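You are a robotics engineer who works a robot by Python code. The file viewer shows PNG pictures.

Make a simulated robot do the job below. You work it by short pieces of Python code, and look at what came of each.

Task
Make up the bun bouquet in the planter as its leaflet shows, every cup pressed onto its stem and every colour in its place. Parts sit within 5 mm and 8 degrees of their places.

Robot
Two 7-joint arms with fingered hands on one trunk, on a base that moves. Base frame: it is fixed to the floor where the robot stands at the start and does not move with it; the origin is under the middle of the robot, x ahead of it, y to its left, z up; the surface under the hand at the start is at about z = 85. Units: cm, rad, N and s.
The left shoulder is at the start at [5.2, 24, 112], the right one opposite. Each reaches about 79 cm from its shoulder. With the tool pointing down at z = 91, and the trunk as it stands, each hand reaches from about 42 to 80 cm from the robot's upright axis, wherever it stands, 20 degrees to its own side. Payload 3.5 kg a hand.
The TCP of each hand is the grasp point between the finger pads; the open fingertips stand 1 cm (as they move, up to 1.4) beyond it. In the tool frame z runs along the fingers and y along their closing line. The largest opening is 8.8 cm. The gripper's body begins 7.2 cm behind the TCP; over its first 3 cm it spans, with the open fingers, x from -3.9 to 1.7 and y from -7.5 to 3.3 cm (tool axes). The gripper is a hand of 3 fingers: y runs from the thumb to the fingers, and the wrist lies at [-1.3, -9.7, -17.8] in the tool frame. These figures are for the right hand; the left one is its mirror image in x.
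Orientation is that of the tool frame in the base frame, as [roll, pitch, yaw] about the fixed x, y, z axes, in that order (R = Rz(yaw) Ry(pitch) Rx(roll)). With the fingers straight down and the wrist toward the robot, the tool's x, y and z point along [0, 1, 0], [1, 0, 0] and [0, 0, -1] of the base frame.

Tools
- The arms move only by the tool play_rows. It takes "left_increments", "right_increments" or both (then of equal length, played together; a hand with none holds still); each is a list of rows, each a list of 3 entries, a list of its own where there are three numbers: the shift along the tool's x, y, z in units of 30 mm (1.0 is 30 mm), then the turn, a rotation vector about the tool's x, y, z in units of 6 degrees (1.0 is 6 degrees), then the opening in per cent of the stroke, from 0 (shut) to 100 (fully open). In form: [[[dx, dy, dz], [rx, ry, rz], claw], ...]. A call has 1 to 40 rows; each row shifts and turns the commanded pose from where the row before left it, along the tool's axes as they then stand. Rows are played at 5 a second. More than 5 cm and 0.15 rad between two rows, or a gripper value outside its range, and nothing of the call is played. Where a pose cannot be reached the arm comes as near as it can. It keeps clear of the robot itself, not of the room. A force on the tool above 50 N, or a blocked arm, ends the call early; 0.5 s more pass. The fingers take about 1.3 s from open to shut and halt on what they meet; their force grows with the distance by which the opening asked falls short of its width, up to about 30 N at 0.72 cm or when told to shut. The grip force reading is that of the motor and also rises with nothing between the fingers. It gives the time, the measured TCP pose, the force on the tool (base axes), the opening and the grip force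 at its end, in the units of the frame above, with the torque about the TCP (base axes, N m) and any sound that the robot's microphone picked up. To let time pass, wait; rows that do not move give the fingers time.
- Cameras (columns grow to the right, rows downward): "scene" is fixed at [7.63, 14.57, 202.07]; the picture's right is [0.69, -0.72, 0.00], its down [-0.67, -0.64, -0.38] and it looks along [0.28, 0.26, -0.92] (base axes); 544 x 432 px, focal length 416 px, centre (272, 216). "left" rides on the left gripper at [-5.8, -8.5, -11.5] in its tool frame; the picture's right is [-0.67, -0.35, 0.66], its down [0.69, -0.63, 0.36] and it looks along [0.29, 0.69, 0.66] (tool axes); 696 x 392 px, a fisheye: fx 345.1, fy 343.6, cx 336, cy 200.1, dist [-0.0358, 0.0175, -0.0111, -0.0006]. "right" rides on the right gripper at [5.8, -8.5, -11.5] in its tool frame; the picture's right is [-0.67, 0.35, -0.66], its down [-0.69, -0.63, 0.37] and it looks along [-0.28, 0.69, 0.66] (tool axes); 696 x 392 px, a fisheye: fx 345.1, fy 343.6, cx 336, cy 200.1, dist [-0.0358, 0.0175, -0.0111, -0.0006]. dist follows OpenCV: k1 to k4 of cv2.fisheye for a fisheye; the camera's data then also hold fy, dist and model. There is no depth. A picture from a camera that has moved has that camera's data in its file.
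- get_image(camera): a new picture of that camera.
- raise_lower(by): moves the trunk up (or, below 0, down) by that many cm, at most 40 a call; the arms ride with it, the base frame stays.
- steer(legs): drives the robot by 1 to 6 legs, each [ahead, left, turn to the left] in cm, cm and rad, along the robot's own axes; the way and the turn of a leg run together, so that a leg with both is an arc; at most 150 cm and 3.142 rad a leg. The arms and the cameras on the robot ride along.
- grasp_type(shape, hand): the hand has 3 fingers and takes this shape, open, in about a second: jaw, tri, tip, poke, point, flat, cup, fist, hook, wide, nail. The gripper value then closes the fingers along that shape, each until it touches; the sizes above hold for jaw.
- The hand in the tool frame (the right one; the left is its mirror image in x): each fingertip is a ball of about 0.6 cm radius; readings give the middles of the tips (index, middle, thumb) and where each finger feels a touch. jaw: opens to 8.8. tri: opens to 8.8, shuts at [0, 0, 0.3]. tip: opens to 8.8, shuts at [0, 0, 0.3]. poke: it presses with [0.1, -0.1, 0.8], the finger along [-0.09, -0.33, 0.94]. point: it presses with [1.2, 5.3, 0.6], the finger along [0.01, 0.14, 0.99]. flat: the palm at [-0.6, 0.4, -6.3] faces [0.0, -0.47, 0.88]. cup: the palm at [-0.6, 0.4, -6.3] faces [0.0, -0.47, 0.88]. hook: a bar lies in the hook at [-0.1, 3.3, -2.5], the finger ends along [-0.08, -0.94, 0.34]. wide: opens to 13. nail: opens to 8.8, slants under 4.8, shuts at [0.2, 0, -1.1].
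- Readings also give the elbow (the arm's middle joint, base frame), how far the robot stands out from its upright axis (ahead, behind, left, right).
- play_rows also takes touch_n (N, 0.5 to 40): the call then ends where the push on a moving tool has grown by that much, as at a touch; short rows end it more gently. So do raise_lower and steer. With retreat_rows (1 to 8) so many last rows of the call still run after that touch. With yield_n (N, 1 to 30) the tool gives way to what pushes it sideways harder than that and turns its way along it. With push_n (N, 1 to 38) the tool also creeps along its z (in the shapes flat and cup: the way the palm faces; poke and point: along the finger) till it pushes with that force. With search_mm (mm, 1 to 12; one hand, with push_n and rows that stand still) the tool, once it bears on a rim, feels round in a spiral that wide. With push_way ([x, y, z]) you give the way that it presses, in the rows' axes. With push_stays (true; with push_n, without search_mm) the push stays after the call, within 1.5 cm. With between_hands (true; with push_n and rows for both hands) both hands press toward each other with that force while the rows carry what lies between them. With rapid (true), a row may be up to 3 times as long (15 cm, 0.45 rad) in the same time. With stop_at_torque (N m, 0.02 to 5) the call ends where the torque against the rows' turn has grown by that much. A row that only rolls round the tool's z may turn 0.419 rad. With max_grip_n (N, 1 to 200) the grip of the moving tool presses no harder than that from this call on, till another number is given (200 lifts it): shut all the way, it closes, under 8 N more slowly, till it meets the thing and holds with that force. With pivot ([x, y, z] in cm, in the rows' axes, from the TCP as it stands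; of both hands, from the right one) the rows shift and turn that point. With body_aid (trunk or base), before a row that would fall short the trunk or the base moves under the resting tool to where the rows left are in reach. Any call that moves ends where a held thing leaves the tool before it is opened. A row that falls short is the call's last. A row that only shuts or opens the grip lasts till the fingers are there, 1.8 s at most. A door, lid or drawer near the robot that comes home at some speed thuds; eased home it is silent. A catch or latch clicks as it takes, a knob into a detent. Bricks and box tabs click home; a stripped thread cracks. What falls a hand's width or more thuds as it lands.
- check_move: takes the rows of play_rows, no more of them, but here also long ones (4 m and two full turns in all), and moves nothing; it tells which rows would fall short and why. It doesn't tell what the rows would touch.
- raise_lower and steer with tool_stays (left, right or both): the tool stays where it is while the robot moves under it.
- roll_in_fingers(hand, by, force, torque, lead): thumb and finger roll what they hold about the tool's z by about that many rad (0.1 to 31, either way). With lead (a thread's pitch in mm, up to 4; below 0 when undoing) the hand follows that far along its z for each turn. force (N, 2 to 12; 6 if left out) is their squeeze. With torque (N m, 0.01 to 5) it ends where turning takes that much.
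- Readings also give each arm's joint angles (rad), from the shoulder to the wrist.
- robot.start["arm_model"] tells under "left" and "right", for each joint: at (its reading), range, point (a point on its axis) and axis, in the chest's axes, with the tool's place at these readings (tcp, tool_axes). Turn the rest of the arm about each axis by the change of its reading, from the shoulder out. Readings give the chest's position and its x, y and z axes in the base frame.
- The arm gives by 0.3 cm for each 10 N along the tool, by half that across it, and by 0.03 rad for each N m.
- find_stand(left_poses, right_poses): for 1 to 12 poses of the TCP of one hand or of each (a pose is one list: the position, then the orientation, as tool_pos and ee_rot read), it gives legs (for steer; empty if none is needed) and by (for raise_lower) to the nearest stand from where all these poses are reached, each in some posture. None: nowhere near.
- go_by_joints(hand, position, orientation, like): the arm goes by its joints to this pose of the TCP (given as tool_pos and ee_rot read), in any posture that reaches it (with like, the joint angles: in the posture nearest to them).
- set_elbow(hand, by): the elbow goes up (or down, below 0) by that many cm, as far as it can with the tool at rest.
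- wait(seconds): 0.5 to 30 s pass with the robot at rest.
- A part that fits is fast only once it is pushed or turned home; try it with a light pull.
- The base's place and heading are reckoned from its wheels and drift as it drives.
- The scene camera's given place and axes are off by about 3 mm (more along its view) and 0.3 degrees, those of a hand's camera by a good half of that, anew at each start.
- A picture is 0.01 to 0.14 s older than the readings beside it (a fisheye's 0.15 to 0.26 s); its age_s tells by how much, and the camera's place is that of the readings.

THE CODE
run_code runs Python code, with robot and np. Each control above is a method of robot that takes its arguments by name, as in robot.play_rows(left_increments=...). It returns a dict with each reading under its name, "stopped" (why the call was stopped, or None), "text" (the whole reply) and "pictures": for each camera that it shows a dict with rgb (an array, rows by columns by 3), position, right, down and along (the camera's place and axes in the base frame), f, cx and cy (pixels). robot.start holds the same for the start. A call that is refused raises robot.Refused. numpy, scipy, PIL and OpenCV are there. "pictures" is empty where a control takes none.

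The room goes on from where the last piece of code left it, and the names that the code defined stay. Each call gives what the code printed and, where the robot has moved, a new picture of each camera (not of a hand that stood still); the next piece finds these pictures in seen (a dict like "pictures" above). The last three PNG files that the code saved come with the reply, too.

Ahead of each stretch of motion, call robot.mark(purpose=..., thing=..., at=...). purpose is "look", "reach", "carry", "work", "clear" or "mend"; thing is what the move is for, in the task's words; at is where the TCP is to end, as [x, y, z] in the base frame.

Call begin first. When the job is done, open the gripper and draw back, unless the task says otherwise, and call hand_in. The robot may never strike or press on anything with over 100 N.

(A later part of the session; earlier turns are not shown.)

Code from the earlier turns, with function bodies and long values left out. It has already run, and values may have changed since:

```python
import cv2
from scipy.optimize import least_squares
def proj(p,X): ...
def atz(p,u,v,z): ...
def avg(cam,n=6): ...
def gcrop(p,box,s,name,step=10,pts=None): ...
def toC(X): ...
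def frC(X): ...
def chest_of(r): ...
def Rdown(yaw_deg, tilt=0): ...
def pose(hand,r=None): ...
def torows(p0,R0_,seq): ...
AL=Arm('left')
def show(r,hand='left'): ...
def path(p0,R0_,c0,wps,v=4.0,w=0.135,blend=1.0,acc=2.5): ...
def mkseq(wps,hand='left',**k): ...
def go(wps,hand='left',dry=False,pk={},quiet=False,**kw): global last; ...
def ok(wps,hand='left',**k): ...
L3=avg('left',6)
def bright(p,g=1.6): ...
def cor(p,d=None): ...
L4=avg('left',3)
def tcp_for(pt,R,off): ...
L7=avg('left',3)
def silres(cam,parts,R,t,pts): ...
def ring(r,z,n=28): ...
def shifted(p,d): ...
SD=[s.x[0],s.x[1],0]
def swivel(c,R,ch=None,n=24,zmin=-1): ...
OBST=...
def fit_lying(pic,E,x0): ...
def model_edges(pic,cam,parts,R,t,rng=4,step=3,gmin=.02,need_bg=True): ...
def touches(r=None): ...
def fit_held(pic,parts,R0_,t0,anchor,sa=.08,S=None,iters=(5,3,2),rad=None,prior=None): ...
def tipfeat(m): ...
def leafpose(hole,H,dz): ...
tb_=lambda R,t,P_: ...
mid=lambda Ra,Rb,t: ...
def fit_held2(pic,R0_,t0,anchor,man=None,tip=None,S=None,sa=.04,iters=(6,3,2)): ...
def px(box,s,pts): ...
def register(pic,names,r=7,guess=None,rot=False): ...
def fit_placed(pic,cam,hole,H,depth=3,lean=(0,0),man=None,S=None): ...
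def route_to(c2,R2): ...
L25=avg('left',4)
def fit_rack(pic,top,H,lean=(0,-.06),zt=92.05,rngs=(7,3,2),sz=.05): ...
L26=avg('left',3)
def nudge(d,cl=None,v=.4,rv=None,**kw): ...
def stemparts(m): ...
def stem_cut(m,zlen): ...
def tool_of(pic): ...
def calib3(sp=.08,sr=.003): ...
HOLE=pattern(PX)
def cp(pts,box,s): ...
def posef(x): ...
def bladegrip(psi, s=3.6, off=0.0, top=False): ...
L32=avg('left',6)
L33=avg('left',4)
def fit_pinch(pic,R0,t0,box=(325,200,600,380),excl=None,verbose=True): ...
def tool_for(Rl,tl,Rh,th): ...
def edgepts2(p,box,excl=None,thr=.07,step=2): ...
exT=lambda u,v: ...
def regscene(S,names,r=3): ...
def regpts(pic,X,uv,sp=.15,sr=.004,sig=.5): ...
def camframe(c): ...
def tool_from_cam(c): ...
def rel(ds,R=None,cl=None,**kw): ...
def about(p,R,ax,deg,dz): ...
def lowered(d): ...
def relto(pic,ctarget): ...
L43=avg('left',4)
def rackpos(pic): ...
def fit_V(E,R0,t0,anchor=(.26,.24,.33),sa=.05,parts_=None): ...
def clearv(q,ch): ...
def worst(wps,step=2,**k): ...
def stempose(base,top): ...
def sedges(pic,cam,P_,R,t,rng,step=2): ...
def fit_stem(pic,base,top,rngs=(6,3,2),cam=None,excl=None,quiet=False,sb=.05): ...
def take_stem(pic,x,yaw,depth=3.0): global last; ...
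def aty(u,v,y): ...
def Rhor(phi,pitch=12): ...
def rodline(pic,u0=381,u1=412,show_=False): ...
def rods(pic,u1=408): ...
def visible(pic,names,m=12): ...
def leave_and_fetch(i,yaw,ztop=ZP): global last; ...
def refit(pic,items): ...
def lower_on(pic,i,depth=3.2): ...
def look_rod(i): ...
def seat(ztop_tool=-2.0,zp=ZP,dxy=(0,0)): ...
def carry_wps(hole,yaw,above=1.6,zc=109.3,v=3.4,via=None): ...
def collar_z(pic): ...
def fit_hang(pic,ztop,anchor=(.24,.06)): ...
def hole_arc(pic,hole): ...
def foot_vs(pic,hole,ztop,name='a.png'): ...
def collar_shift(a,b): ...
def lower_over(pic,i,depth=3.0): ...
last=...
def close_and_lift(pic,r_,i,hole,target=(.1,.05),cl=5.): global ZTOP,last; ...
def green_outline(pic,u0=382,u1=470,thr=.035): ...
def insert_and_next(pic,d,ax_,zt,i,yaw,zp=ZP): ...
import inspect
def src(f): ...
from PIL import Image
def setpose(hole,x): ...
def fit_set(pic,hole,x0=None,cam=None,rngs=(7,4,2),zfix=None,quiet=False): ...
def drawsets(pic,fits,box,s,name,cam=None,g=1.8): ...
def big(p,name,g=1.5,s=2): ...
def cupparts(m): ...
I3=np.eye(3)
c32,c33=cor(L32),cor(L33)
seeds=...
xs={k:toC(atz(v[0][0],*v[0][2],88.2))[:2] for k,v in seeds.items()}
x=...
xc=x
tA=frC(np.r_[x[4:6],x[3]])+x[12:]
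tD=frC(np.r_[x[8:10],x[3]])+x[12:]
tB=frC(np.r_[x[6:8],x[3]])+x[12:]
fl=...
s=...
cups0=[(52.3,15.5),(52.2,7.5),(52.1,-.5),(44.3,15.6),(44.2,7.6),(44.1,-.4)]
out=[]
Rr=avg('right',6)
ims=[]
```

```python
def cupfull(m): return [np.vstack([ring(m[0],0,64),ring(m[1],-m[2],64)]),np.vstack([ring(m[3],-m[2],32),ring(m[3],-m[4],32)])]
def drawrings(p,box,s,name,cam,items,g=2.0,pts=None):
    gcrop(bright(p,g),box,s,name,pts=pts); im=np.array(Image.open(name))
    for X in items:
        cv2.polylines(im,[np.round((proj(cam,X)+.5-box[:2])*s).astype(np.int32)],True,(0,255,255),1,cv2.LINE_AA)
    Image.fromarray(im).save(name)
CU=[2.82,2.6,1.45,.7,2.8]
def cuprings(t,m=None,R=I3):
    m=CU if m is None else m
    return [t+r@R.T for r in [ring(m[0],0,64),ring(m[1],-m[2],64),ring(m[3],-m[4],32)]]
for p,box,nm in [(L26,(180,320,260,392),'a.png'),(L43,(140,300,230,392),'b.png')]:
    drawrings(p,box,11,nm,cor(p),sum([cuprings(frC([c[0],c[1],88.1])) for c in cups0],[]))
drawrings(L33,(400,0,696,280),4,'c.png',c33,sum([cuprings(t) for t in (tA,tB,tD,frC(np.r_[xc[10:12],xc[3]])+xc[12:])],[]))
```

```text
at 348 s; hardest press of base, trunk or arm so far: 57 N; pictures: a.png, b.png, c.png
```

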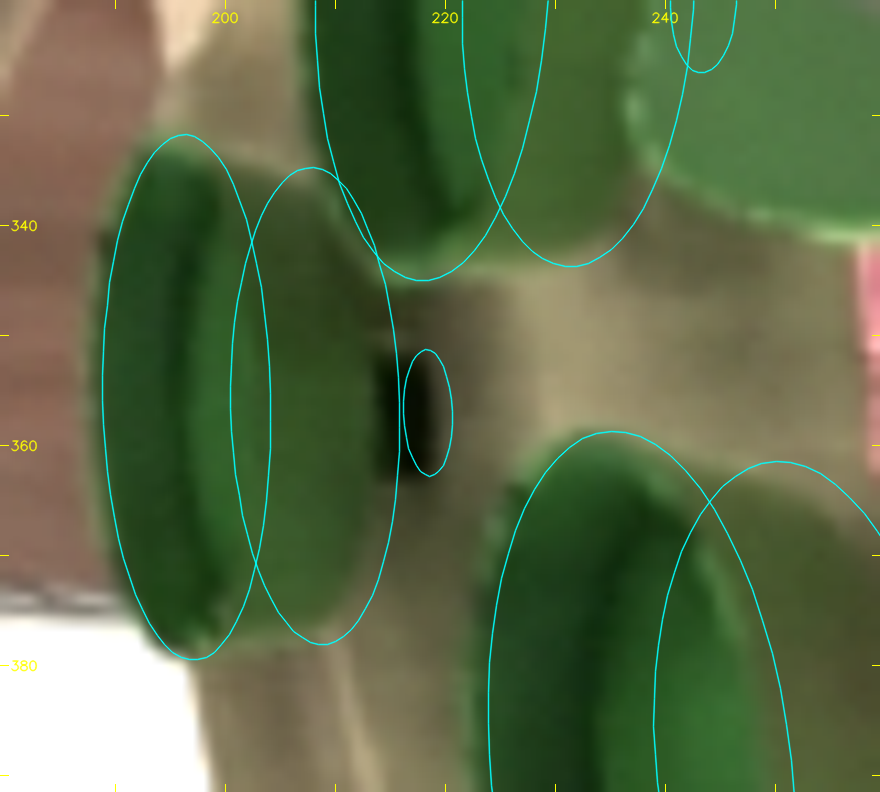

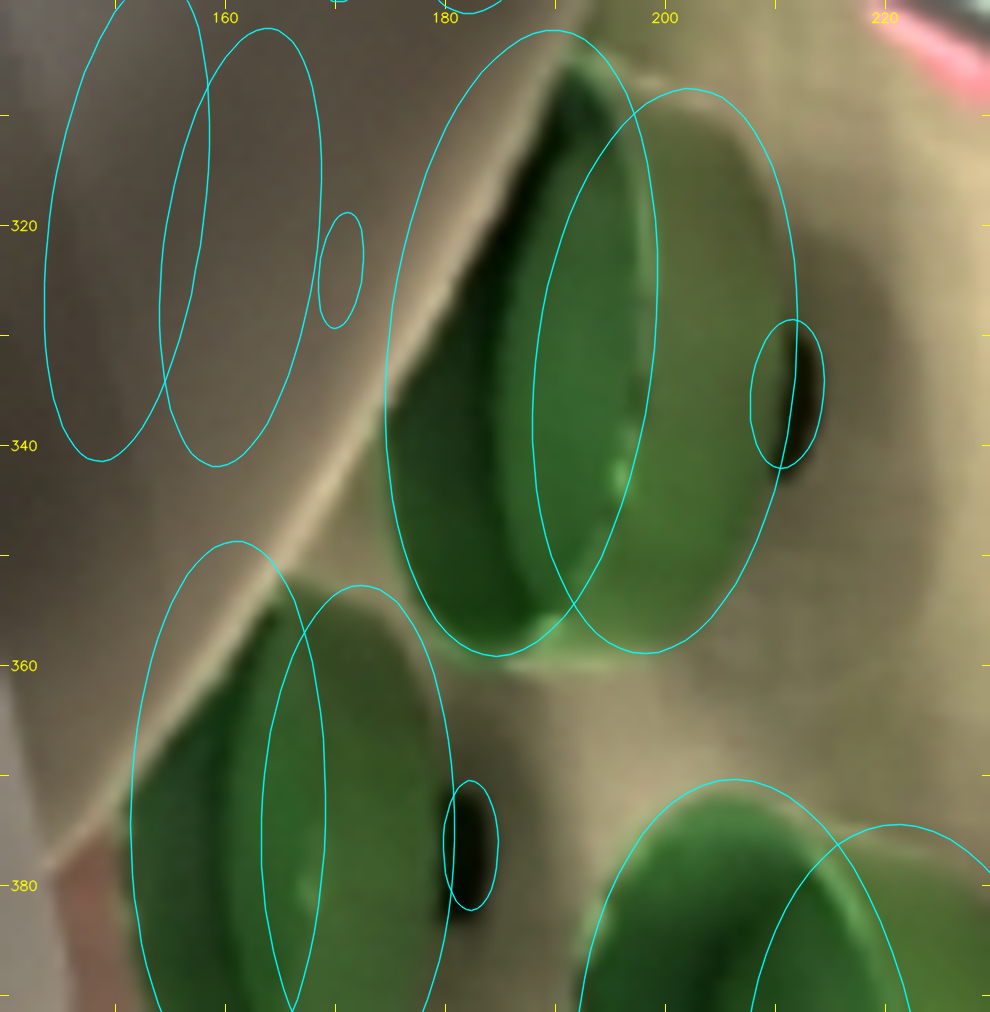

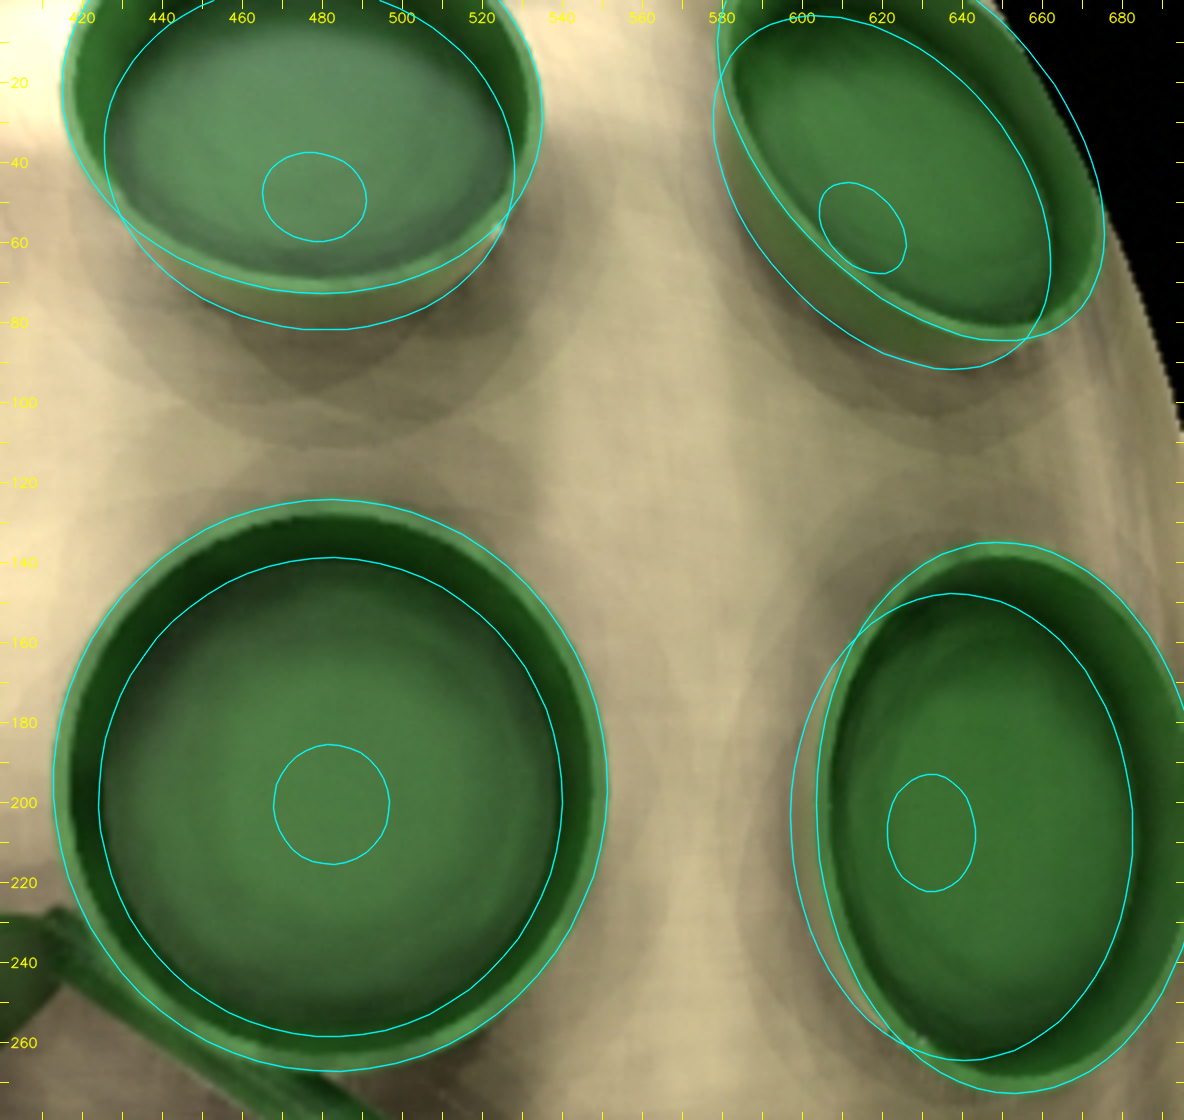

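```python
CU=[2.81,2.55,1.35,.72,2.8]
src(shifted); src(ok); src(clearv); print(OBST); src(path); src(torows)
S21=avg('scene',8); cs=shifted(S21,SD)
cups0=[(52.1,17.3),(44.1,17.4),(52.0,9.3),(44.0,9.4),(51.9,1.3),(43.9,1.4)]
CUPS=[]
for c in cups0:
    x=np.array(c)
    for rng in (3,2):
        E=sedges(S21,cs,cupparts(CU),I3,frC(np.r_[x,88.1]),rng,1)
        x=least_squares(lambda x:silres(cs,cupparts(CU),I3,frC(np.r_[x,88.1]),E),x,loss='soft_l1').x
    CUPS.append(x); print(x,len(E))
drawrings(S21,(270,215,400,320),8,'a.png',cs,[cuprings(frC(np.r_[c,88.1]))[0] for c in CUPS],1.3)
```

```text
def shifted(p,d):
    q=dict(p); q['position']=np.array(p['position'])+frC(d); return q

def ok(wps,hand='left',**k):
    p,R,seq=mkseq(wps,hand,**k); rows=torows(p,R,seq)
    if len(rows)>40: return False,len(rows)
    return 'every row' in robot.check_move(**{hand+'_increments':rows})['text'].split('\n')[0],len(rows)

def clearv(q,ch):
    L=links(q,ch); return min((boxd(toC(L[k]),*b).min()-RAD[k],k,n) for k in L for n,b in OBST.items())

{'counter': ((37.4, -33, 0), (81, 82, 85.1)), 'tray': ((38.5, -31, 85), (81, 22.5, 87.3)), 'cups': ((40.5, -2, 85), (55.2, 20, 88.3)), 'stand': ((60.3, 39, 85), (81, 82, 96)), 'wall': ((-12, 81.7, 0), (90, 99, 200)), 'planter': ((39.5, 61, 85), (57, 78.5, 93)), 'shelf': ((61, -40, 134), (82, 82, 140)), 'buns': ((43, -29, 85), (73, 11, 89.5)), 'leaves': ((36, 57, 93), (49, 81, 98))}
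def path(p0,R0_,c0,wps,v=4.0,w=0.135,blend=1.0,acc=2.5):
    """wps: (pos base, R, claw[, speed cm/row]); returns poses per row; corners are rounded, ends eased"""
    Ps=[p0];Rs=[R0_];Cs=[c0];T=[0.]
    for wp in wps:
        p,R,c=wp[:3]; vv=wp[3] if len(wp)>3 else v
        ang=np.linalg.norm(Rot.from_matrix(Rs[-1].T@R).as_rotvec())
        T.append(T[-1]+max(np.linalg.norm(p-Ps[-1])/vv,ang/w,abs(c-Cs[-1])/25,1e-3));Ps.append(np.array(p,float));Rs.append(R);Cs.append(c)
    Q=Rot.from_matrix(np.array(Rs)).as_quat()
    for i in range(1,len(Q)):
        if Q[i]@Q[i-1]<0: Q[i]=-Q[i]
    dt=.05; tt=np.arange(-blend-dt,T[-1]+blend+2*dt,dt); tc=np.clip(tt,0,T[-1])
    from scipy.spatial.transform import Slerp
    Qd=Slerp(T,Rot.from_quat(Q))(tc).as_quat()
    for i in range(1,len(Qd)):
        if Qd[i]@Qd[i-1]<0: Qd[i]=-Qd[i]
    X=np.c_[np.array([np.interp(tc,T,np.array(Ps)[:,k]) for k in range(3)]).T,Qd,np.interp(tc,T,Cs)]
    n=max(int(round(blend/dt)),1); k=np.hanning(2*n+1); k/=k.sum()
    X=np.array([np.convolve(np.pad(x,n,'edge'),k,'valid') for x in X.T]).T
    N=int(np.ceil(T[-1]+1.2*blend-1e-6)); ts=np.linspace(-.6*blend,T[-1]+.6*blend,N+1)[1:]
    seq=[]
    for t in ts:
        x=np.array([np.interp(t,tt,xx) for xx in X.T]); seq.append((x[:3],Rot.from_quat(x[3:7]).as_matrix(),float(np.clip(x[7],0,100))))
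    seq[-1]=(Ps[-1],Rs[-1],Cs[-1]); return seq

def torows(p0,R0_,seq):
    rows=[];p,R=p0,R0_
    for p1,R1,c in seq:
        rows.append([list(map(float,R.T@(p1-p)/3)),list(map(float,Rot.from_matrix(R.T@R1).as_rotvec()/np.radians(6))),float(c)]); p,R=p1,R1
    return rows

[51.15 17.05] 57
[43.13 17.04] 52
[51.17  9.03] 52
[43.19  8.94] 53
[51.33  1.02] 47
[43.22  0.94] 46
at 348 s; hardest press of base, trunk or arm so far: 57 N; pictures: a.png
```

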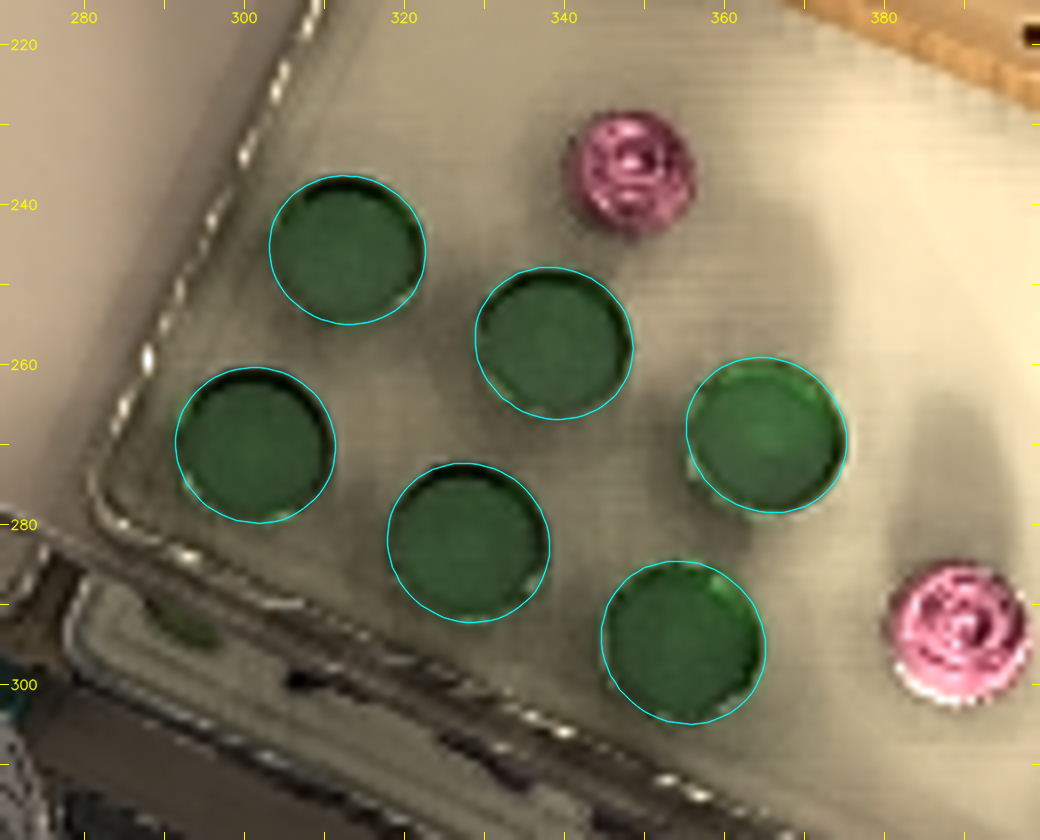

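```python
CUPS=[np.array(c)+[.5,0] for c in CUPS]
ch=chest_of(last); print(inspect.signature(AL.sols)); print(last['left_joint angles'])
def table(c,yaws,tilt=0):
    o=[]
    for y in yaws:
        s=AL.sols(frC(c),Rdown(y,tilt),ch,36)
        if s is None: o.append('%d:--'%y); continue
        q,e,m=s; k=np.argmax(m); cs_=[clearv(qq,ch)[0] for qq,mm in zip(q,m) if mm>0]
        o.append('%d:%.2f/%.0f'%(y,m[k],min(cs_) if cs_ else -9))
    return ' '.join(o)
for c in CUPS: print(c,table(np.r_[c,87.7],range(-75,91,15)))
for k in ['BL','FL','FR','BR','B']: print(k,table(np.r_[HOLE[k][:2],101.6],range(-30,136,15)))
print('C',table(np.r_[HOLE['C'][:2],105.5],range(-30,136,15)))
```

```text
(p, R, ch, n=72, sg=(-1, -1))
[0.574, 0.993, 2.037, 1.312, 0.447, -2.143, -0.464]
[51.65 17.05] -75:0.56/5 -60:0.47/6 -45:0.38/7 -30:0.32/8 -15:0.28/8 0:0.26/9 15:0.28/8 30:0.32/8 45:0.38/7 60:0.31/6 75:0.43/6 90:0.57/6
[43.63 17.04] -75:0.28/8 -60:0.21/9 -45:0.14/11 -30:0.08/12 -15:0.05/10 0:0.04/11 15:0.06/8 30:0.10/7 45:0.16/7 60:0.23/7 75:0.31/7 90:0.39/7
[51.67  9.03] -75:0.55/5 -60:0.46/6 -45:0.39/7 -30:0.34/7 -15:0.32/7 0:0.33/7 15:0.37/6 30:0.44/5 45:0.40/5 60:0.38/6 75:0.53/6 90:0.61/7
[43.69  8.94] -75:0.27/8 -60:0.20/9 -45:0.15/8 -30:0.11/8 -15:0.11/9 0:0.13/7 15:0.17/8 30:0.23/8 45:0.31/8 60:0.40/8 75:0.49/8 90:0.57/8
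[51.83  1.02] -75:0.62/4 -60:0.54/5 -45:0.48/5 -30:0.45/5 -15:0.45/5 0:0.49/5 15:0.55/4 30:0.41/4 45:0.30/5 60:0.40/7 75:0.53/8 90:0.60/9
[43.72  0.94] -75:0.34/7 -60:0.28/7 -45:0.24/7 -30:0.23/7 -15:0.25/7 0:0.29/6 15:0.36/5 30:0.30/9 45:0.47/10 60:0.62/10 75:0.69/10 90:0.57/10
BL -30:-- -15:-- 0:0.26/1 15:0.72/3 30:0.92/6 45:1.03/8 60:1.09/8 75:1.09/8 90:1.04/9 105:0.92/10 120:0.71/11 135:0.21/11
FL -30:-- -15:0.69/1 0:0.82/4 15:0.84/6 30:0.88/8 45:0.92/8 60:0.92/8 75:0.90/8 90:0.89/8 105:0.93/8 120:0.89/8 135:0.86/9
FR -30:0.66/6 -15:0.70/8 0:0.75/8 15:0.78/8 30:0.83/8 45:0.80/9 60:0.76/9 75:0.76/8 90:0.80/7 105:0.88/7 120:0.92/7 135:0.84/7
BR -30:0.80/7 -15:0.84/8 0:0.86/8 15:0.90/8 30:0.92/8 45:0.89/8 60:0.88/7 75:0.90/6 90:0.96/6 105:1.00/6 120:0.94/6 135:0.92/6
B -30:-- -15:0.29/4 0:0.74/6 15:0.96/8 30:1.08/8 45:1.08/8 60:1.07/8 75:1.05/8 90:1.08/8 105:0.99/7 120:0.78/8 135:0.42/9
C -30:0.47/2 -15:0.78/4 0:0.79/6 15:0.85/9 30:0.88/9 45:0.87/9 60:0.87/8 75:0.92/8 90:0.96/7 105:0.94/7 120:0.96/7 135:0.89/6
at 348 s; hardest press of base, trunk or arm so far: 57 N; pictures: none, as the robot has not moved
```

```python
COFF=np.array([.1,0,0])
def fit_cup_tray(pic,c,z=88.1,rngs=(10,5,2),freez=False,name=None):
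    cam=cor(pic); x=np.r_[c[:2],z]
    for rng in rngs:
        E=sedges(pic,cam,cupparts(CU),I3,frC(x),rng,3)
        s=least_squares(lambda x:np.r_[silres(cam,cupparts(CU),I3,frC(x),E)/.5,(x[2]-z)/(.3 if freez else .003)],x,loss='soft_l1'); x=s.x
    print('cup',x,'n',len(E),'rms %.2f'%np.sqrt(np.mean(s.fun**2)))
    if name:
        u,v=proj(cam,frC(x)).astype(int); drawrings(pic,(max(u-100,0),max(v-90,0),min(u+100,696),min(v+90,392)),5,name,cam,cuprings(frC(x))[:2],2.0,E)
    return x
p,R=pose('left'); c=toC(p); Rg=Rdown(40); h1=tcp_for(np.r_[CUPS[0],91.8],Rg,COFF)
wp=[(np.r_[c[:2],106.6],R,28,2.),([49,56,108],mid(R,Rg,.2),40,4),([51,31,101],mid(R,Rg,.75),76,4),(h1+[0,1,2.5],Rg,76,3.4),(h1,Rg,76,1.8)]
worst(wp,blend=1.4); print(ok(wp,blend=1.4))
robot.mark(purpose='reach',thing='cup 1 on the tray',at=[float(v) for v in frC(np.r_[CUPS[0],87.8])])
go(wp,pk=dict(blend=1.4))
L105=avg('left',6); x=fit_cup_tray(L105,CUPS[0],name='a.png'); fit_cup_tray(L105,x,freez=True)
```

```text
worst-case clearance 6.2 elbow-tray at [ 50.68  35.02 102.13]
(False, 21)
21 rows: left hand would fall short: row 16, 17, 18, 19, 20, 21 (row 16: the arm would meet the robot's body; short by 1.5 cm and 0.017 rad; another posture of the arm reaches the last pose; with body_aid the robot looks for a place from which the rows are in reach)
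cup [51.65 17.05 88.1 ] n 0 rms 0.00
cup [51.65 17.05 88.1 ] n 0 rms 0.00
at 348 s; hardest press of base, trunk or arm so far: 57 N; pictures: scene, a.png
```

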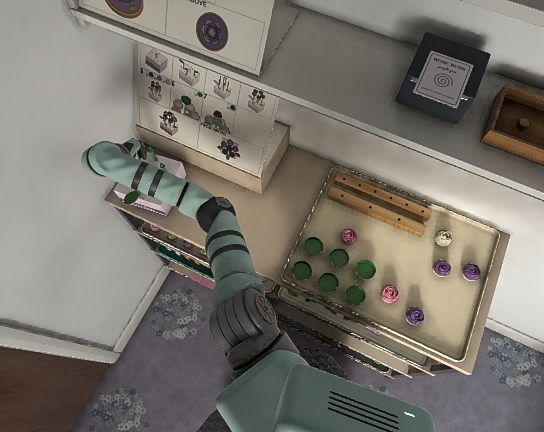

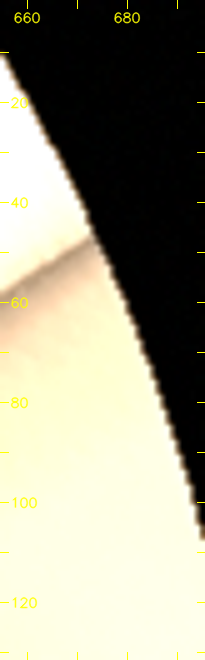

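```python
print(last['text'])
def fetch_wps(cxy,yaw,tilt=0,z=91.8,cl=76,va=54,z0=106.6):
    p,R=pose('left'); c=toC(p); Rg=Rdown(yaw,tilt); h=tcp_for(np.r_[cxy[:2],z],Rg,COFF)
    return [(np.r_[c[:2],z0],R,None,2.),([50,56,max(z0,106)+.5],mid(R,Rg,.2),None,4),([va,(31+h[1]+12)/2,99],mid(R,Rg,.75),cl,4),(h+[0,1,2.],Rg,cl,3.4),(h,Rg,cl,1.8)]
for c_ in CUPS:
    o=[]
    for y in range(-75,106,15):
        wp=fetch_wps(c_,y); wp.append((wp[-1][0]-[0,0,4],None,None,4))
        o.append('%d:%s'%(y,'Y' if ok(wp,blend=1.4)[0] else '.'))
    print(c_,' '.join(o))
```

```text
time: 348.4
left_tool_pos: [25.04, 80.78, 100.95]
left_ee_rot: [3.141, 0.001, 2.222]
left_force: [0.5, 0.2, 0.6]
left_mean force: [-0.05, 0.22, 0.06]
left_wrist_torque: [-0.01, 0.01, 0.0]
left_opening: 2.31
left_finger_force: 0.0
left_shape: jaw
left_fingertips: [[-0.5, 1.85, 0.35], [0.85, 1.81, 0.38], [-0.1, -1.87, 0.12]]
left_joint angles: [0.574, 0.993, 2.037, 1.312, 0.447, -2.143, -0.464]
left_elbow: [26.49, 50.09, 110.97]
right_tool_pos: [47.19, -33.37, 121.44]
right_ee_rot: [3.141, -0.002, 1.62]
right_force: [0.1, 0.4, -0.2]
right_mean force: [-0.1, -0.19, 0.24]
right_wrist_torque: [0.01, 0.02, -0.01]
right_opening: 8.75
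right_finger_force: 0.0
right_shape: jaw
right_fingertips: [[0.6, 4.94, 0.23], [-0.89, 4.99, 0.27], [0.01, -5.02, 0.08]]
right_joint angles: [1.347, 1.552, -0.841, 1.957, -2.044, 1.525, -2.99]
right_elbow: [13.58, -49.4, 131.11]
left joints allow a turn about the tool's z of: [0.873, -2.443]
trunk travel left (down, up): [-30.5, 15.0]
robot x, y, heading: [5.27, 3.01, -0.158]
stands out: [54.0, 26.4, 84.6, 57.1]
chest position: [3.93, 3.3, 123.04]
chest axes: [[0.9858, -0.1564, -0.061], [0.1566, 0.9877, -0.0008], [0.0603, -0.0087, 0.9981]]
hardest press of base, trunk or arm so far: 57 N
stops so far: 1
[51.65 17.05] -75:Y -60:Y -45:Y -30:Y -15:. 0:Y 15:Y 30:Y 45:Y 60:Y 75:. 90:. 105:.
[43.63 17.04] -75:Y -60:Y -45:. -30:. -15:. 0:. 15:. 30:. 45:. 60:Y 75:. 90:. 105:.
[51.67  9.03] -75:Y -60:. -45:. -30:. -15:Y 0:Y 15:Y 30:Y 45:Y 60:. 75:. 90:. 105:.
[43.69  8.94] -75:. -60:. -45:. -30:. -15:. 0:. 15:. 30:. 45:Y 60:. 75:. 90:. 105:.
[51.83  1.02] -75:. -60:. -45:. -30:. -15:. 0:Y 15:. 30:Y 45:. 60:. 75:. 90:. 105:.
[43.72  0.94] -75:. -60:. -45:. -30:. -15:. 0:. 15:Y 30:Y 45:. 60:. 75:. 90:. 105:.
at 348 s; hardest press of base, trunk or arm so far: 57 N; pictures: scene
```

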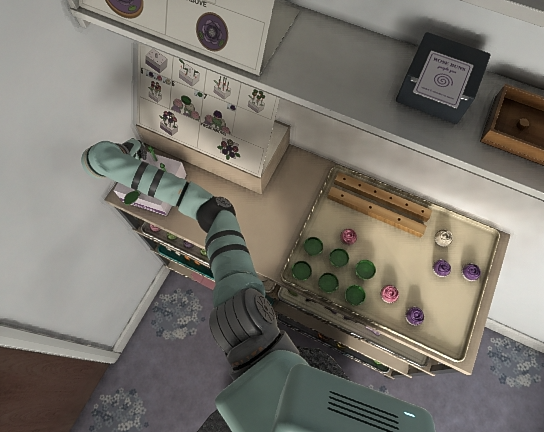

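```python
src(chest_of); print([ (j['range']) for j in robot.start['arm_model']['left']['joints']] if 'joints' in robot.start['arm_model']['left'] else robot.start['arm_model']['left'])
def fam(c,y,ch,tilt=0,n=18):
    s=AL.sols(frC(c),Rdown(y,tilt),ch,n)
    if s is None: print('none'); return
    for q,e,m in zip(*s):
        if m>-.05: print('   q',np.round(q,2),'elbow',np.round(toC(e),0),'m %.2f'%m)
print(ch)
for dz in (0,8):
    ch2=(ch[0]+[0,0,dz],ch[1])
    for y in (0,45):
        print(dz,y); fam(np.r_[CUPS[3],87.8],y,ch2,n=24)
```

```text
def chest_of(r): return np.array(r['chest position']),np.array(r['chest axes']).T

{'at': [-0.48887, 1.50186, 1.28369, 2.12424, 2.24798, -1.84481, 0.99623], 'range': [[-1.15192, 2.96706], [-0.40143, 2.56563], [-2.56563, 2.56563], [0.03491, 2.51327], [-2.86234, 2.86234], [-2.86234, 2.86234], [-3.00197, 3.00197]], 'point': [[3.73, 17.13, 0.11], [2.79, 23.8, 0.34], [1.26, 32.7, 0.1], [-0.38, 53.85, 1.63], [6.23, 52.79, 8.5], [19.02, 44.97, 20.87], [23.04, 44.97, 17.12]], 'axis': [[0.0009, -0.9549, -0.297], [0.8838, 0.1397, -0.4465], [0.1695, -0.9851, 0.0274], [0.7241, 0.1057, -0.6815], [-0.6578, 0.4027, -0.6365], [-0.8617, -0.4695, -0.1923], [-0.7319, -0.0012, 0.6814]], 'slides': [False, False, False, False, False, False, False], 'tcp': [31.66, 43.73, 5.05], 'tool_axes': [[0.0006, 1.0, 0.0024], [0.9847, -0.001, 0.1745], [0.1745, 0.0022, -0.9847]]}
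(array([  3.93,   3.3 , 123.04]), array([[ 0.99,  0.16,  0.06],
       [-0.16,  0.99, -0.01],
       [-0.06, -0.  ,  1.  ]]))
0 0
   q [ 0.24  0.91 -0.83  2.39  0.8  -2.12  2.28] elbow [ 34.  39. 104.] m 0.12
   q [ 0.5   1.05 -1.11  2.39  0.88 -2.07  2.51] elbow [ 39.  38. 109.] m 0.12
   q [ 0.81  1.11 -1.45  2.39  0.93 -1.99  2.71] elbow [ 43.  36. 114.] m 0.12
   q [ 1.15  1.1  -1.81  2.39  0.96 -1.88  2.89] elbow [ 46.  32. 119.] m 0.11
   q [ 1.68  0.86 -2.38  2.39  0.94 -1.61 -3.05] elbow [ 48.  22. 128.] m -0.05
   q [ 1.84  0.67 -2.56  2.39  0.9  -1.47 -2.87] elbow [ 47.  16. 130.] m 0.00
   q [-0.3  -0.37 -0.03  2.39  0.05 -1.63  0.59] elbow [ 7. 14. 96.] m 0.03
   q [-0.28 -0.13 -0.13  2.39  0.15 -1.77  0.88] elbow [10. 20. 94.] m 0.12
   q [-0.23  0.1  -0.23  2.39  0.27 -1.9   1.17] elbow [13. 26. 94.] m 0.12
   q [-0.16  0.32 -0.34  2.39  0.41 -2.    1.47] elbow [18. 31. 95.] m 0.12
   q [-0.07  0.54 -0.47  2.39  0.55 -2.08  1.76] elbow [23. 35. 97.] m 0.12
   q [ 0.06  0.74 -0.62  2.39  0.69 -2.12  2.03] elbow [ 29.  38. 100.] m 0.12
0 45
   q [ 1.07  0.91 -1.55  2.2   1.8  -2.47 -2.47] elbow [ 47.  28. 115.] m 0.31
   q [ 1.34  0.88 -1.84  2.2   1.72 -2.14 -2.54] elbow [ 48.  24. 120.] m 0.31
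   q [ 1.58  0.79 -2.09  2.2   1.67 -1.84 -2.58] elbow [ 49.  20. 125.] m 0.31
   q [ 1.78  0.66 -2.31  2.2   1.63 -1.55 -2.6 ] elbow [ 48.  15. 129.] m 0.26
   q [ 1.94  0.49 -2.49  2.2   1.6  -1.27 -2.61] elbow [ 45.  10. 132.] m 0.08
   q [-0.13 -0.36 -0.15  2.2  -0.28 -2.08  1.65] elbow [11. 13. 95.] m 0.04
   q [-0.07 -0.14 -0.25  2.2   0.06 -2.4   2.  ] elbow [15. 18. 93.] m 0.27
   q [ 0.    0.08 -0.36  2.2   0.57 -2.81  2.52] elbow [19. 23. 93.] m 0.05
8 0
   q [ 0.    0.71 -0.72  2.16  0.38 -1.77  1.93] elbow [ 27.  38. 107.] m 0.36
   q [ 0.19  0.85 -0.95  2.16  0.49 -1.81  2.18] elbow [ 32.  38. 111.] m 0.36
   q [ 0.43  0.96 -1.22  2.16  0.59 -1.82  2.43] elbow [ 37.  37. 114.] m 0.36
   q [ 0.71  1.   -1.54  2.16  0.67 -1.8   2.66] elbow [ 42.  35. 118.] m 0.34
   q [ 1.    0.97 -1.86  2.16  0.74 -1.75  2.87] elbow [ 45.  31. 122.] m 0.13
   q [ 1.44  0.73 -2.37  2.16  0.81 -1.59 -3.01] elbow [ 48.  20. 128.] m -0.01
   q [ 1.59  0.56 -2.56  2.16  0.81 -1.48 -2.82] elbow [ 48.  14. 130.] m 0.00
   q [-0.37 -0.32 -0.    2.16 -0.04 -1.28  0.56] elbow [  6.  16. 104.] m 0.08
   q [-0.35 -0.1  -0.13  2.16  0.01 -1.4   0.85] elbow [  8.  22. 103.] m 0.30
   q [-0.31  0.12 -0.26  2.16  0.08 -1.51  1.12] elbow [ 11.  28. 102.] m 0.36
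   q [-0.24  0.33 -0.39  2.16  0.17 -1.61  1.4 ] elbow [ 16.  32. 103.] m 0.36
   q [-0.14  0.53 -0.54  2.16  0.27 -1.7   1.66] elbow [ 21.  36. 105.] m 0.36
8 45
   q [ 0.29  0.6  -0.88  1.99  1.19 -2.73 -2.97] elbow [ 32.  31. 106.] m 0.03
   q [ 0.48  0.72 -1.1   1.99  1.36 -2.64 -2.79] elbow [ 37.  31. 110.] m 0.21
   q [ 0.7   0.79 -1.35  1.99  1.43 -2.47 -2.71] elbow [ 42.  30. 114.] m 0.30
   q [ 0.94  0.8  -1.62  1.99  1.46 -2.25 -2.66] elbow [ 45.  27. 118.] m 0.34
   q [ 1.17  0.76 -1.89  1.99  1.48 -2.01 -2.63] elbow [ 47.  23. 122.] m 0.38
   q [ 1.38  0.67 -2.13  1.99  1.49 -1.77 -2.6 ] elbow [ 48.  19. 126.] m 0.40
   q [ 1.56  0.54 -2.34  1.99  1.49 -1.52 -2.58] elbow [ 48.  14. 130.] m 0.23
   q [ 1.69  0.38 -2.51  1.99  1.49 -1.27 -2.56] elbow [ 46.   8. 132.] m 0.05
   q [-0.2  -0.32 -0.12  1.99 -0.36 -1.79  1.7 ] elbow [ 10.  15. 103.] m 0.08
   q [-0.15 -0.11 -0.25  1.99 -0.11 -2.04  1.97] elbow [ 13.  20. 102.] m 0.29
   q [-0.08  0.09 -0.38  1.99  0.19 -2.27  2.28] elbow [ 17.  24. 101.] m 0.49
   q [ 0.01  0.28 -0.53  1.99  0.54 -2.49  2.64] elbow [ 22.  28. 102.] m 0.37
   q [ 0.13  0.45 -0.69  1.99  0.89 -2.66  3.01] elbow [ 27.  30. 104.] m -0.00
at 348 s; hardest press of base, trunk or arm so far: 57 N; pictures: none, as the robot has not moved
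```

```python
robot.mark(purpose='clear',thing='the centre stem',at=[float(v) for v in frC([48.3,69.4,109])])
last=robot.raise_lower(by=8); show(last); print(toC(last['chest position']),last['chest axes'])
L105=avg('left',6)
F105={k:fit_set(L105,k) for k in ['B','BR','FR','FL','BL']}
F105['C']=fit_set(L105,'C',x0=[48.24,69.6,104.2])
drawsets(L105,F105,(330,190,560,392),4.5,'a.png')
def fetch_wps(cxy,yaw,tilt=0,z=91.8,cl=76,va=54,z0=None):
    p,R=pose('left'); c=toC(p); Rg=Rdown(yaw,tilt); h=tcp_for(np.r_[cxy[:2],z],Rg,COFF); zt=max(z0 or c[2],107)
    return ([(np.r_[c[:2],z0],R,None,2.)] if z0 else [])+[([50,56,zt+.3],mid(R,Rg,.2),None,4),([va,(31+h[1]+12)/2,99],mid(R,Rg,.75),cl,4),(h+[0,1,2.],Rg,cl,3.4),(h,Rg,cl,1.8)]
for c_ in CUPS:
    o=[]
    for y in range(-45,76,15):
        wp=fetch_wps(c_,y); wp.append((wp[-1][0]-[0,0,4],None,None,4))
        o.append('%d:%s'%(y,'Y' if ok(wp,blend=1.4)[0] else '.'))
    print(c_,' '.join(o))
```

```text
t 349.9 stopped: None | C [ 48.31  69.47 108.96] yaw 19.7 z [ 0. -0. -1.] F [0.03 0.1  0.5 ] T [-0.03 -0.03  0.  ] open 2.32 grip 0.1
   q [ 0.6   0.98  2.01  1.32  0.39 -2.11 -0.49] elbow [ 39.79  39.87 119.5 ] tips [[-0.5, 1.85, 0.35], [0.85, 1.81, 0.38], [-0.1, -1.87, 0.12]]
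   > hardest press of base, trunk or arm so far: 57 N
   > stops so far: 1
[  3.59   2.64 130.74] [[0.9875, -0.1566, -0.0164], [0.1566, 0.9877, -0.0008], [0.0164, -0.0018, 0.9999]]
B top [ 53.87  70.27 100.7 ] lean [-0.06 -0.05] base off [ 0.02 -0.01] n 40 rms 0.70
BR top [ 50.61  64.42 100.77] lean [-0.06 -0.  ] base off [-0.01 -0.02] n 42 rms 0.36
FR top [ 44.31  65.9  100.95] lean [0.23 0.19] base off [0. 0.] n 19 rms 0.24
FL top [ 43.3   72.44 100.64] lean [0.05 0.06] base off [ 0.02 -0.  ] n 48 rms 0.54
BL top [49.4  75.37 98.29] lean [0.04 0.12] base off [0.04 0.01] n 25 rms 0.33
C top [ 48.3   69.46 104.9 ] lean [ 0.07 -0.12] base off [-0.01 -0.04] n 61 rms 0.59
[51.65 17.05] -45:Y -30:Y -15:. 0:. 15:. 30:. 45:Y 60:. 75:.
[43.63 17.04] -45:Y -30:Y -15:. 0:. 15:. 30:. 45:Y 60:. 75:.
[51.67  9.03] -45:. -30:. -15:. 0:. 15:. 30:. 45:Y 60:. 75:.
[43.69  8.94] -45:. -30:. -15:. 0:. 15:. 30:. 45:Y 60:. 75:.
[51.83  1.02] -45:. -30:. -15:. 0:Y 15:. 30:Y 45:Y 60:. 75:.
[43.72  0.94] -45:. -30:. -15:. 0:. 15:. 30:Y 45:Y 60:. 75:.
at 350 s; hardest press of base, trunk or arm so far: 57 N; pictures: scene, right, left, a.png
```

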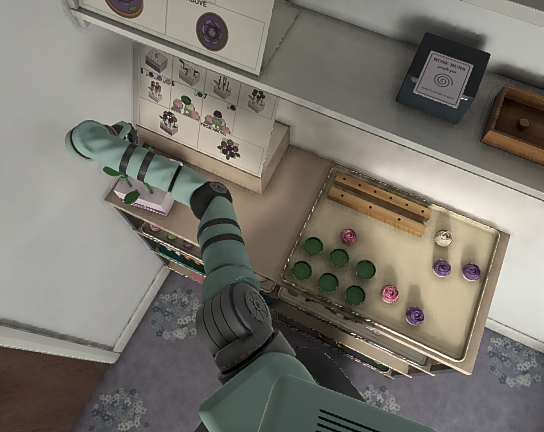

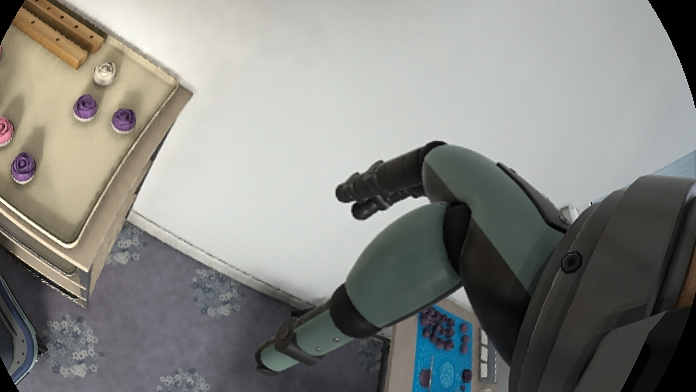

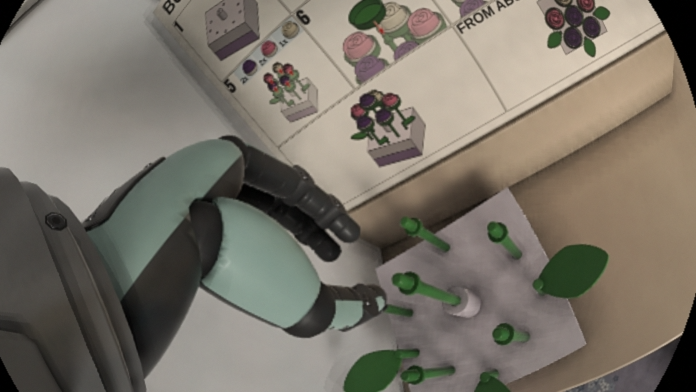

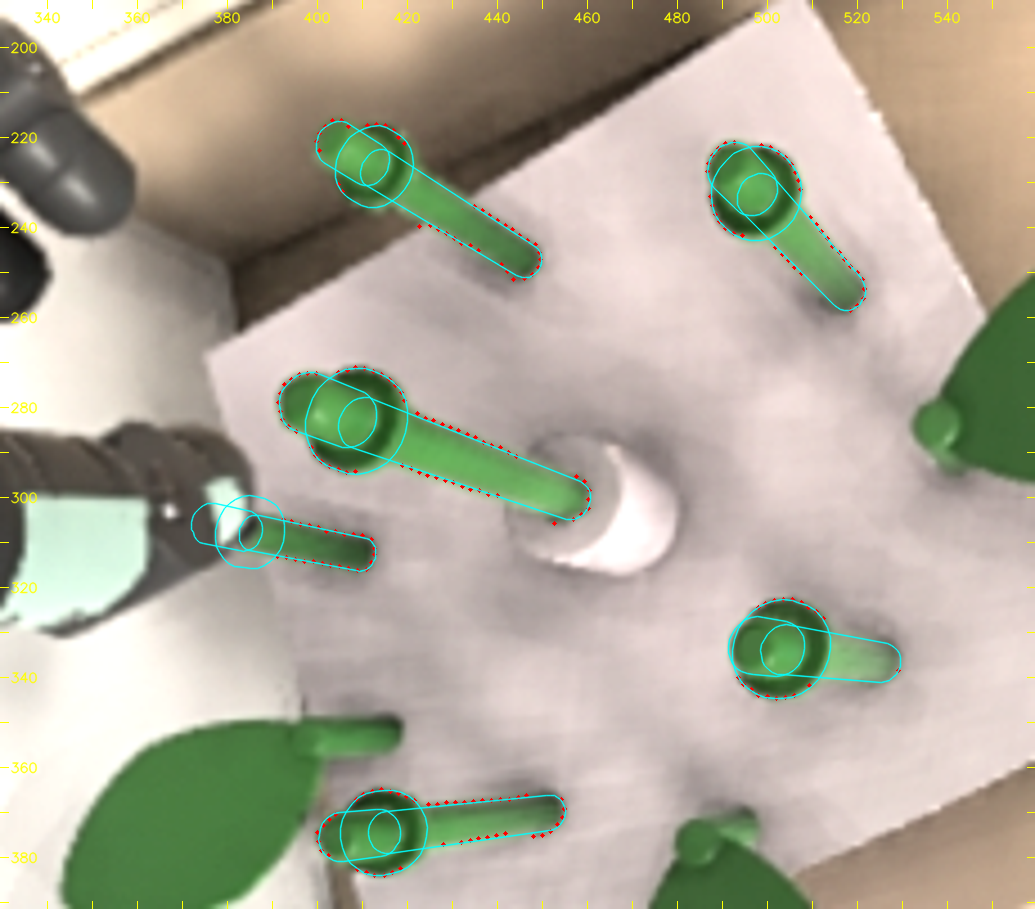

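```python
for c_,y in [(CUPS[0],0),(CUPS[0],30),(CUPS[0],40),(CUPS[0],50),(CUPS[0],60),(CUPS[3],15),(CUPS[3],60)]:
    wp=fetch_wps(c_,y); wp.append((wp[-1][0]-[0,0,4],None,None,4)); print(y,end=' '); go(wp,dry=True,pk=dict(blend=1.4))
p,R,seq=mkseq(fetch_wps(CUPS[0],45),blend=1.4); print(robot.check_move(left_increments=torows(p,R,seq))['text'])
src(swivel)
ch=chest_of(last); fam(np.r_[CUPS[0],87.8],45,ch,n=24); print(); fam(np.r_[52,38,101],35,ch,n=24); print(); fam(np.r_[HOLE['BL'][:2],102],35,ch,n=24)
```

```text
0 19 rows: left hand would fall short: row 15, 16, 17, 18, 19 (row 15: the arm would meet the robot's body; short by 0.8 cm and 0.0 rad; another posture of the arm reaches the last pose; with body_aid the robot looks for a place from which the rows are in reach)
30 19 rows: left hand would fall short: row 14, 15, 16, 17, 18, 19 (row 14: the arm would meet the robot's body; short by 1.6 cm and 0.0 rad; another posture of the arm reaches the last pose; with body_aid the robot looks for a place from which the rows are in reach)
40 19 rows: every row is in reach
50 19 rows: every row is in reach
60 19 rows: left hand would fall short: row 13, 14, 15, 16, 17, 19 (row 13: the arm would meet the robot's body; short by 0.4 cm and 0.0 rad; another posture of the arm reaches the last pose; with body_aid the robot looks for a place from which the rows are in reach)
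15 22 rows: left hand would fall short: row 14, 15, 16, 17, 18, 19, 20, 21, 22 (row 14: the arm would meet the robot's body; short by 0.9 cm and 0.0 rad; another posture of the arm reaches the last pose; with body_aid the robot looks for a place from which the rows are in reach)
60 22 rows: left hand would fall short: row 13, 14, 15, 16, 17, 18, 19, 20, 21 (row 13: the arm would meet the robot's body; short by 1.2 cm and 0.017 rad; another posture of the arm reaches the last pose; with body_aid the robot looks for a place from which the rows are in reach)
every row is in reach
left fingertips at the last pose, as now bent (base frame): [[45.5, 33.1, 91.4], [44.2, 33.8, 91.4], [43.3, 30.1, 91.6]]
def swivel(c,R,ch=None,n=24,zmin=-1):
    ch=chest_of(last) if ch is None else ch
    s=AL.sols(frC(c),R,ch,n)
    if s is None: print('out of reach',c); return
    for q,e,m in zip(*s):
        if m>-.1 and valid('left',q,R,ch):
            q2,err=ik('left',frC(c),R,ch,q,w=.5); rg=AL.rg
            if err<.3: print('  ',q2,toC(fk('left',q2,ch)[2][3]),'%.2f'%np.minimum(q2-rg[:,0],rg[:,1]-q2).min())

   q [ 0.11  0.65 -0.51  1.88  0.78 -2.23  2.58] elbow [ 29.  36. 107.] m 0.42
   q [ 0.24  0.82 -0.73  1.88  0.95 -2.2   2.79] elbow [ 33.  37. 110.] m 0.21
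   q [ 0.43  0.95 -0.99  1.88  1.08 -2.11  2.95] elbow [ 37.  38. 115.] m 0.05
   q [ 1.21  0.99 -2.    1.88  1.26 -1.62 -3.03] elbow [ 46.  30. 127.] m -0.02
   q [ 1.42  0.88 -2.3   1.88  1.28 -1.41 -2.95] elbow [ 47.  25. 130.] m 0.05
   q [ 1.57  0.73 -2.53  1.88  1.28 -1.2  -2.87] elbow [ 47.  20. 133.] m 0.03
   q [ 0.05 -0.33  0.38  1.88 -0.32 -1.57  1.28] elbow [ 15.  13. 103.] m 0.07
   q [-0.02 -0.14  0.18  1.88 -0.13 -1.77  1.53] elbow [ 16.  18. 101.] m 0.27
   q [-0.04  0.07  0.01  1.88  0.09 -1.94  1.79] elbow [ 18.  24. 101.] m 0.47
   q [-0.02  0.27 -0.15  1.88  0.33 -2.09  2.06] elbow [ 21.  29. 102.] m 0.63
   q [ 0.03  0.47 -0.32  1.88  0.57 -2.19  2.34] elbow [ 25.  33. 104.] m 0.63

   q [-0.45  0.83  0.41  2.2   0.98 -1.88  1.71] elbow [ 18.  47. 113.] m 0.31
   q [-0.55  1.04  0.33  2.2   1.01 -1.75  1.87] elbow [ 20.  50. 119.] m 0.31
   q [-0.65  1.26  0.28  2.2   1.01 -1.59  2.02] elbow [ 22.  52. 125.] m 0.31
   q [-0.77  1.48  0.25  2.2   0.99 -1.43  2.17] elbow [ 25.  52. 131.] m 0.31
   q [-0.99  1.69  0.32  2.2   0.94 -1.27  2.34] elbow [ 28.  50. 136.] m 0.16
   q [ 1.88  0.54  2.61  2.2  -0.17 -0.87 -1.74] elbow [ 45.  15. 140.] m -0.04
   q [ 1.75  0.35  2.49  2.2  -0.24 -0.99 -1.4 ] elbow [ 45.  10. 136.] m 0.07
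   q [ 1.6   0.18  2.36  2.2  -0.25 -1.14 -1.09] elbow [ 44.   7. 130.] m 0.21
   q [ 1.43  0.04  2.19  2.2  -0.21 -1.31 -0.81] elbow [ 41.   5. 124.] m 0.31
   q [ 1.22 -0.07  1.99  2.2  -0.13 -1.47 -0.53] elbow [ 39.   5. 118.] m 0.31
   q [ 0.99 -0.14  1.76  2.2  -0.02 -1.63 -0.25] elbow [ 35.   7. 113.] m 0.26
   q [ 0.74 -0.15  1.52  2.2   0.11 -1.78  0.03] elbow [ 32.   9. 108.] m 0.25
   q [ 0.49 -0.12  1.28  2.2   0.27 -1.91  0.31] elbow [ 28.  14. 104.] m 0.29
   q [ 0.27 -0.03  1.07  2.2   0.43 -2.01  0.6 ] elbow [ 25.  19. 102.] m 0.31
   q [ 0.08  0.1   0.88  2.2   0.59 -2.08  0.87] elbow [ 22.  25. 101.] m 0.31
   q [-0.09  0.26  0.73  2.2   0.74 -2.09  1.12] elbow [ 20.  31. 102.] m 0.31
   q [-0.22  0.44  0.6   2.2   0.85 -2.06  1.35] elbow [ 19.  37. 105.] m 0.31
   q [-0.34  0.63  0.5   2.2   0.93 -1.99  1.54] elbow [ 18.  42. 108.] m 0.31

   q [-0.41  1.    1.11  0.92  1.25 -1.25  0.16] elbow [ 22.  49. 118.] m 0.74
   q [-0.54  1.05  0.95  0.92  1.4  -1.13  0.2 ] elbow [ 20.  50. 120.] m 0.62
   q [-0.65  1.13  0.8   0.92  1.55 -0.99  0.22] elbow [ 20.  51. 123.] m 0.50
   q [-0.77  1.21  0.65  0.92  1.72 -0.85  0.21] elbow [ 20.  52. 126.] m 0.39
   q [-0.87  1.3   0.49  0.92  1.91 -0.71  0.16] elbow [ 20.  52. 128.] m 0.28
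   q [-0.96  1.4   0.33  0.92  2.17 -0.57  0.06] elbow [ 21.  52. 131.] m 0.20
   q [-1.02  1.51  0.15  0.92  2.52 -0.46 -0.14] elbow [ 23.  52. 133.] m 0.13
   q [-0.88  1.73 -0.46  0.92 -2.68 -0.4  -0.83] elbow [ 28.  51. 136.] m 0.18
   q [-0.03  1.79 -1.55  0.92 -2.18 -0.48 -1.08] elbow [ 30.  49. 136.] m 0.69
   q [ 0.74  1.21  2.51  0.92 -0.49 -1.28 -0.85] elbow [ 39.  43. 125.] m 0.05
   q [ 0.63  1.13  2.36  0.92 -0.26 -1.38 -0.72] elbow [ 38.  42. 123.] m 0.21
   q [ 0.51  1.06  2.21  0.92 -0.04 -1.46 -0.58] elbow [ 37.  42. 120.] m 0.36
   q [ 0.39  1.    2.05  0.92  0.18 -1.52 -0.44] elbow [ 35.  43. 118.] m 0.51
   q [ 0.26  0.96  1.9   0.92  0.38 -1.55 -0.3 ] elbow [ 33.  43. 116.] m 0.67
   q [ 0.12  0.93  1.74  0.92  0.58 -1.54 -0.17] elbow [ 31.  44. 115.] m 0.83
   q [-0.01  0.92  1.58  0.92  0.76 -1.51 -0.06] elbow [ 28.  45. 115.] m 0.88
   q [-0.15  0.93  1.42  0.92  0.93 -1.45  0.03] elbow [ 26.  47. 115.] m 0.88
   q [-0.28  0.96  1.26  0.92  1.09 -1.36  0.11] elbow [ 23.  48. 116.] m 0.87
at 350 s; hardest press of base, trunk or arm so far: 57 N; pictures: scene
```

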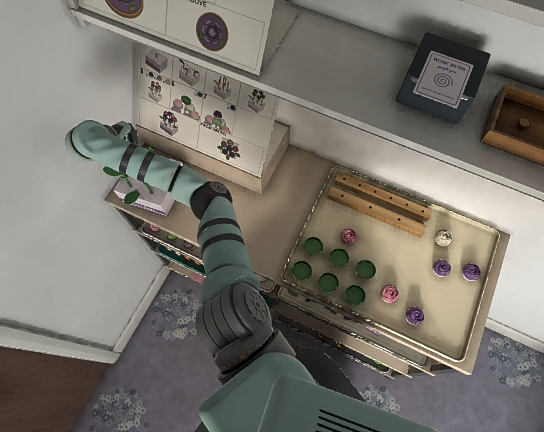

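```python
wp=fetch_wps(CUPS[0],45)
worst(wp,blend=1.4)
robot.mark(purpose='reach',thing='cup 1 on the tray',at=[float(v) for v in frC(np.r_[CUPS[0],87.8])])
go(wp,pk=dict(blend=1.4))
L106=avg('left',6); x=fit_cup_tray(L106,CUPS[0],name='a.png'); fit_cup_tray(L106,x,freez=True)
```

```text
worst-case clearance 5.8 fore-shelf at [51.72 17.2  92.24]
t 356.0 stopped: None | C [51.79 16.88 91.83] yaw 45.0 z [-0.  0. -1.] F [ 0.   -0.32  0.  ] T [0.03 0.   0.03] open 6.79 grip 0.0
   q [-0.04  0.21 -0.09  2.04  0.38 -2.26  2.03] elbow [ 21.66  27.37 101.47] tips [[-0.5, 3.86, 0.43], [0.9, 3.95, 0.4], [0.01, -4.03, 0.29]]
   > left joints allow a turn about the tool's z of: [1.92, -0.698]
   > hardest press of base, trunk or arm so far: 57 N
   > stops so far: 1
cup [51.46 17.39 88.1 ] n 30 rms 1.45
cup [51.49 17.46 88.  ] n 27 rms 0.93
at 356 s; hardest press of base, trunk or arm so far: 57 N; pictures: scene, left, a.png
```

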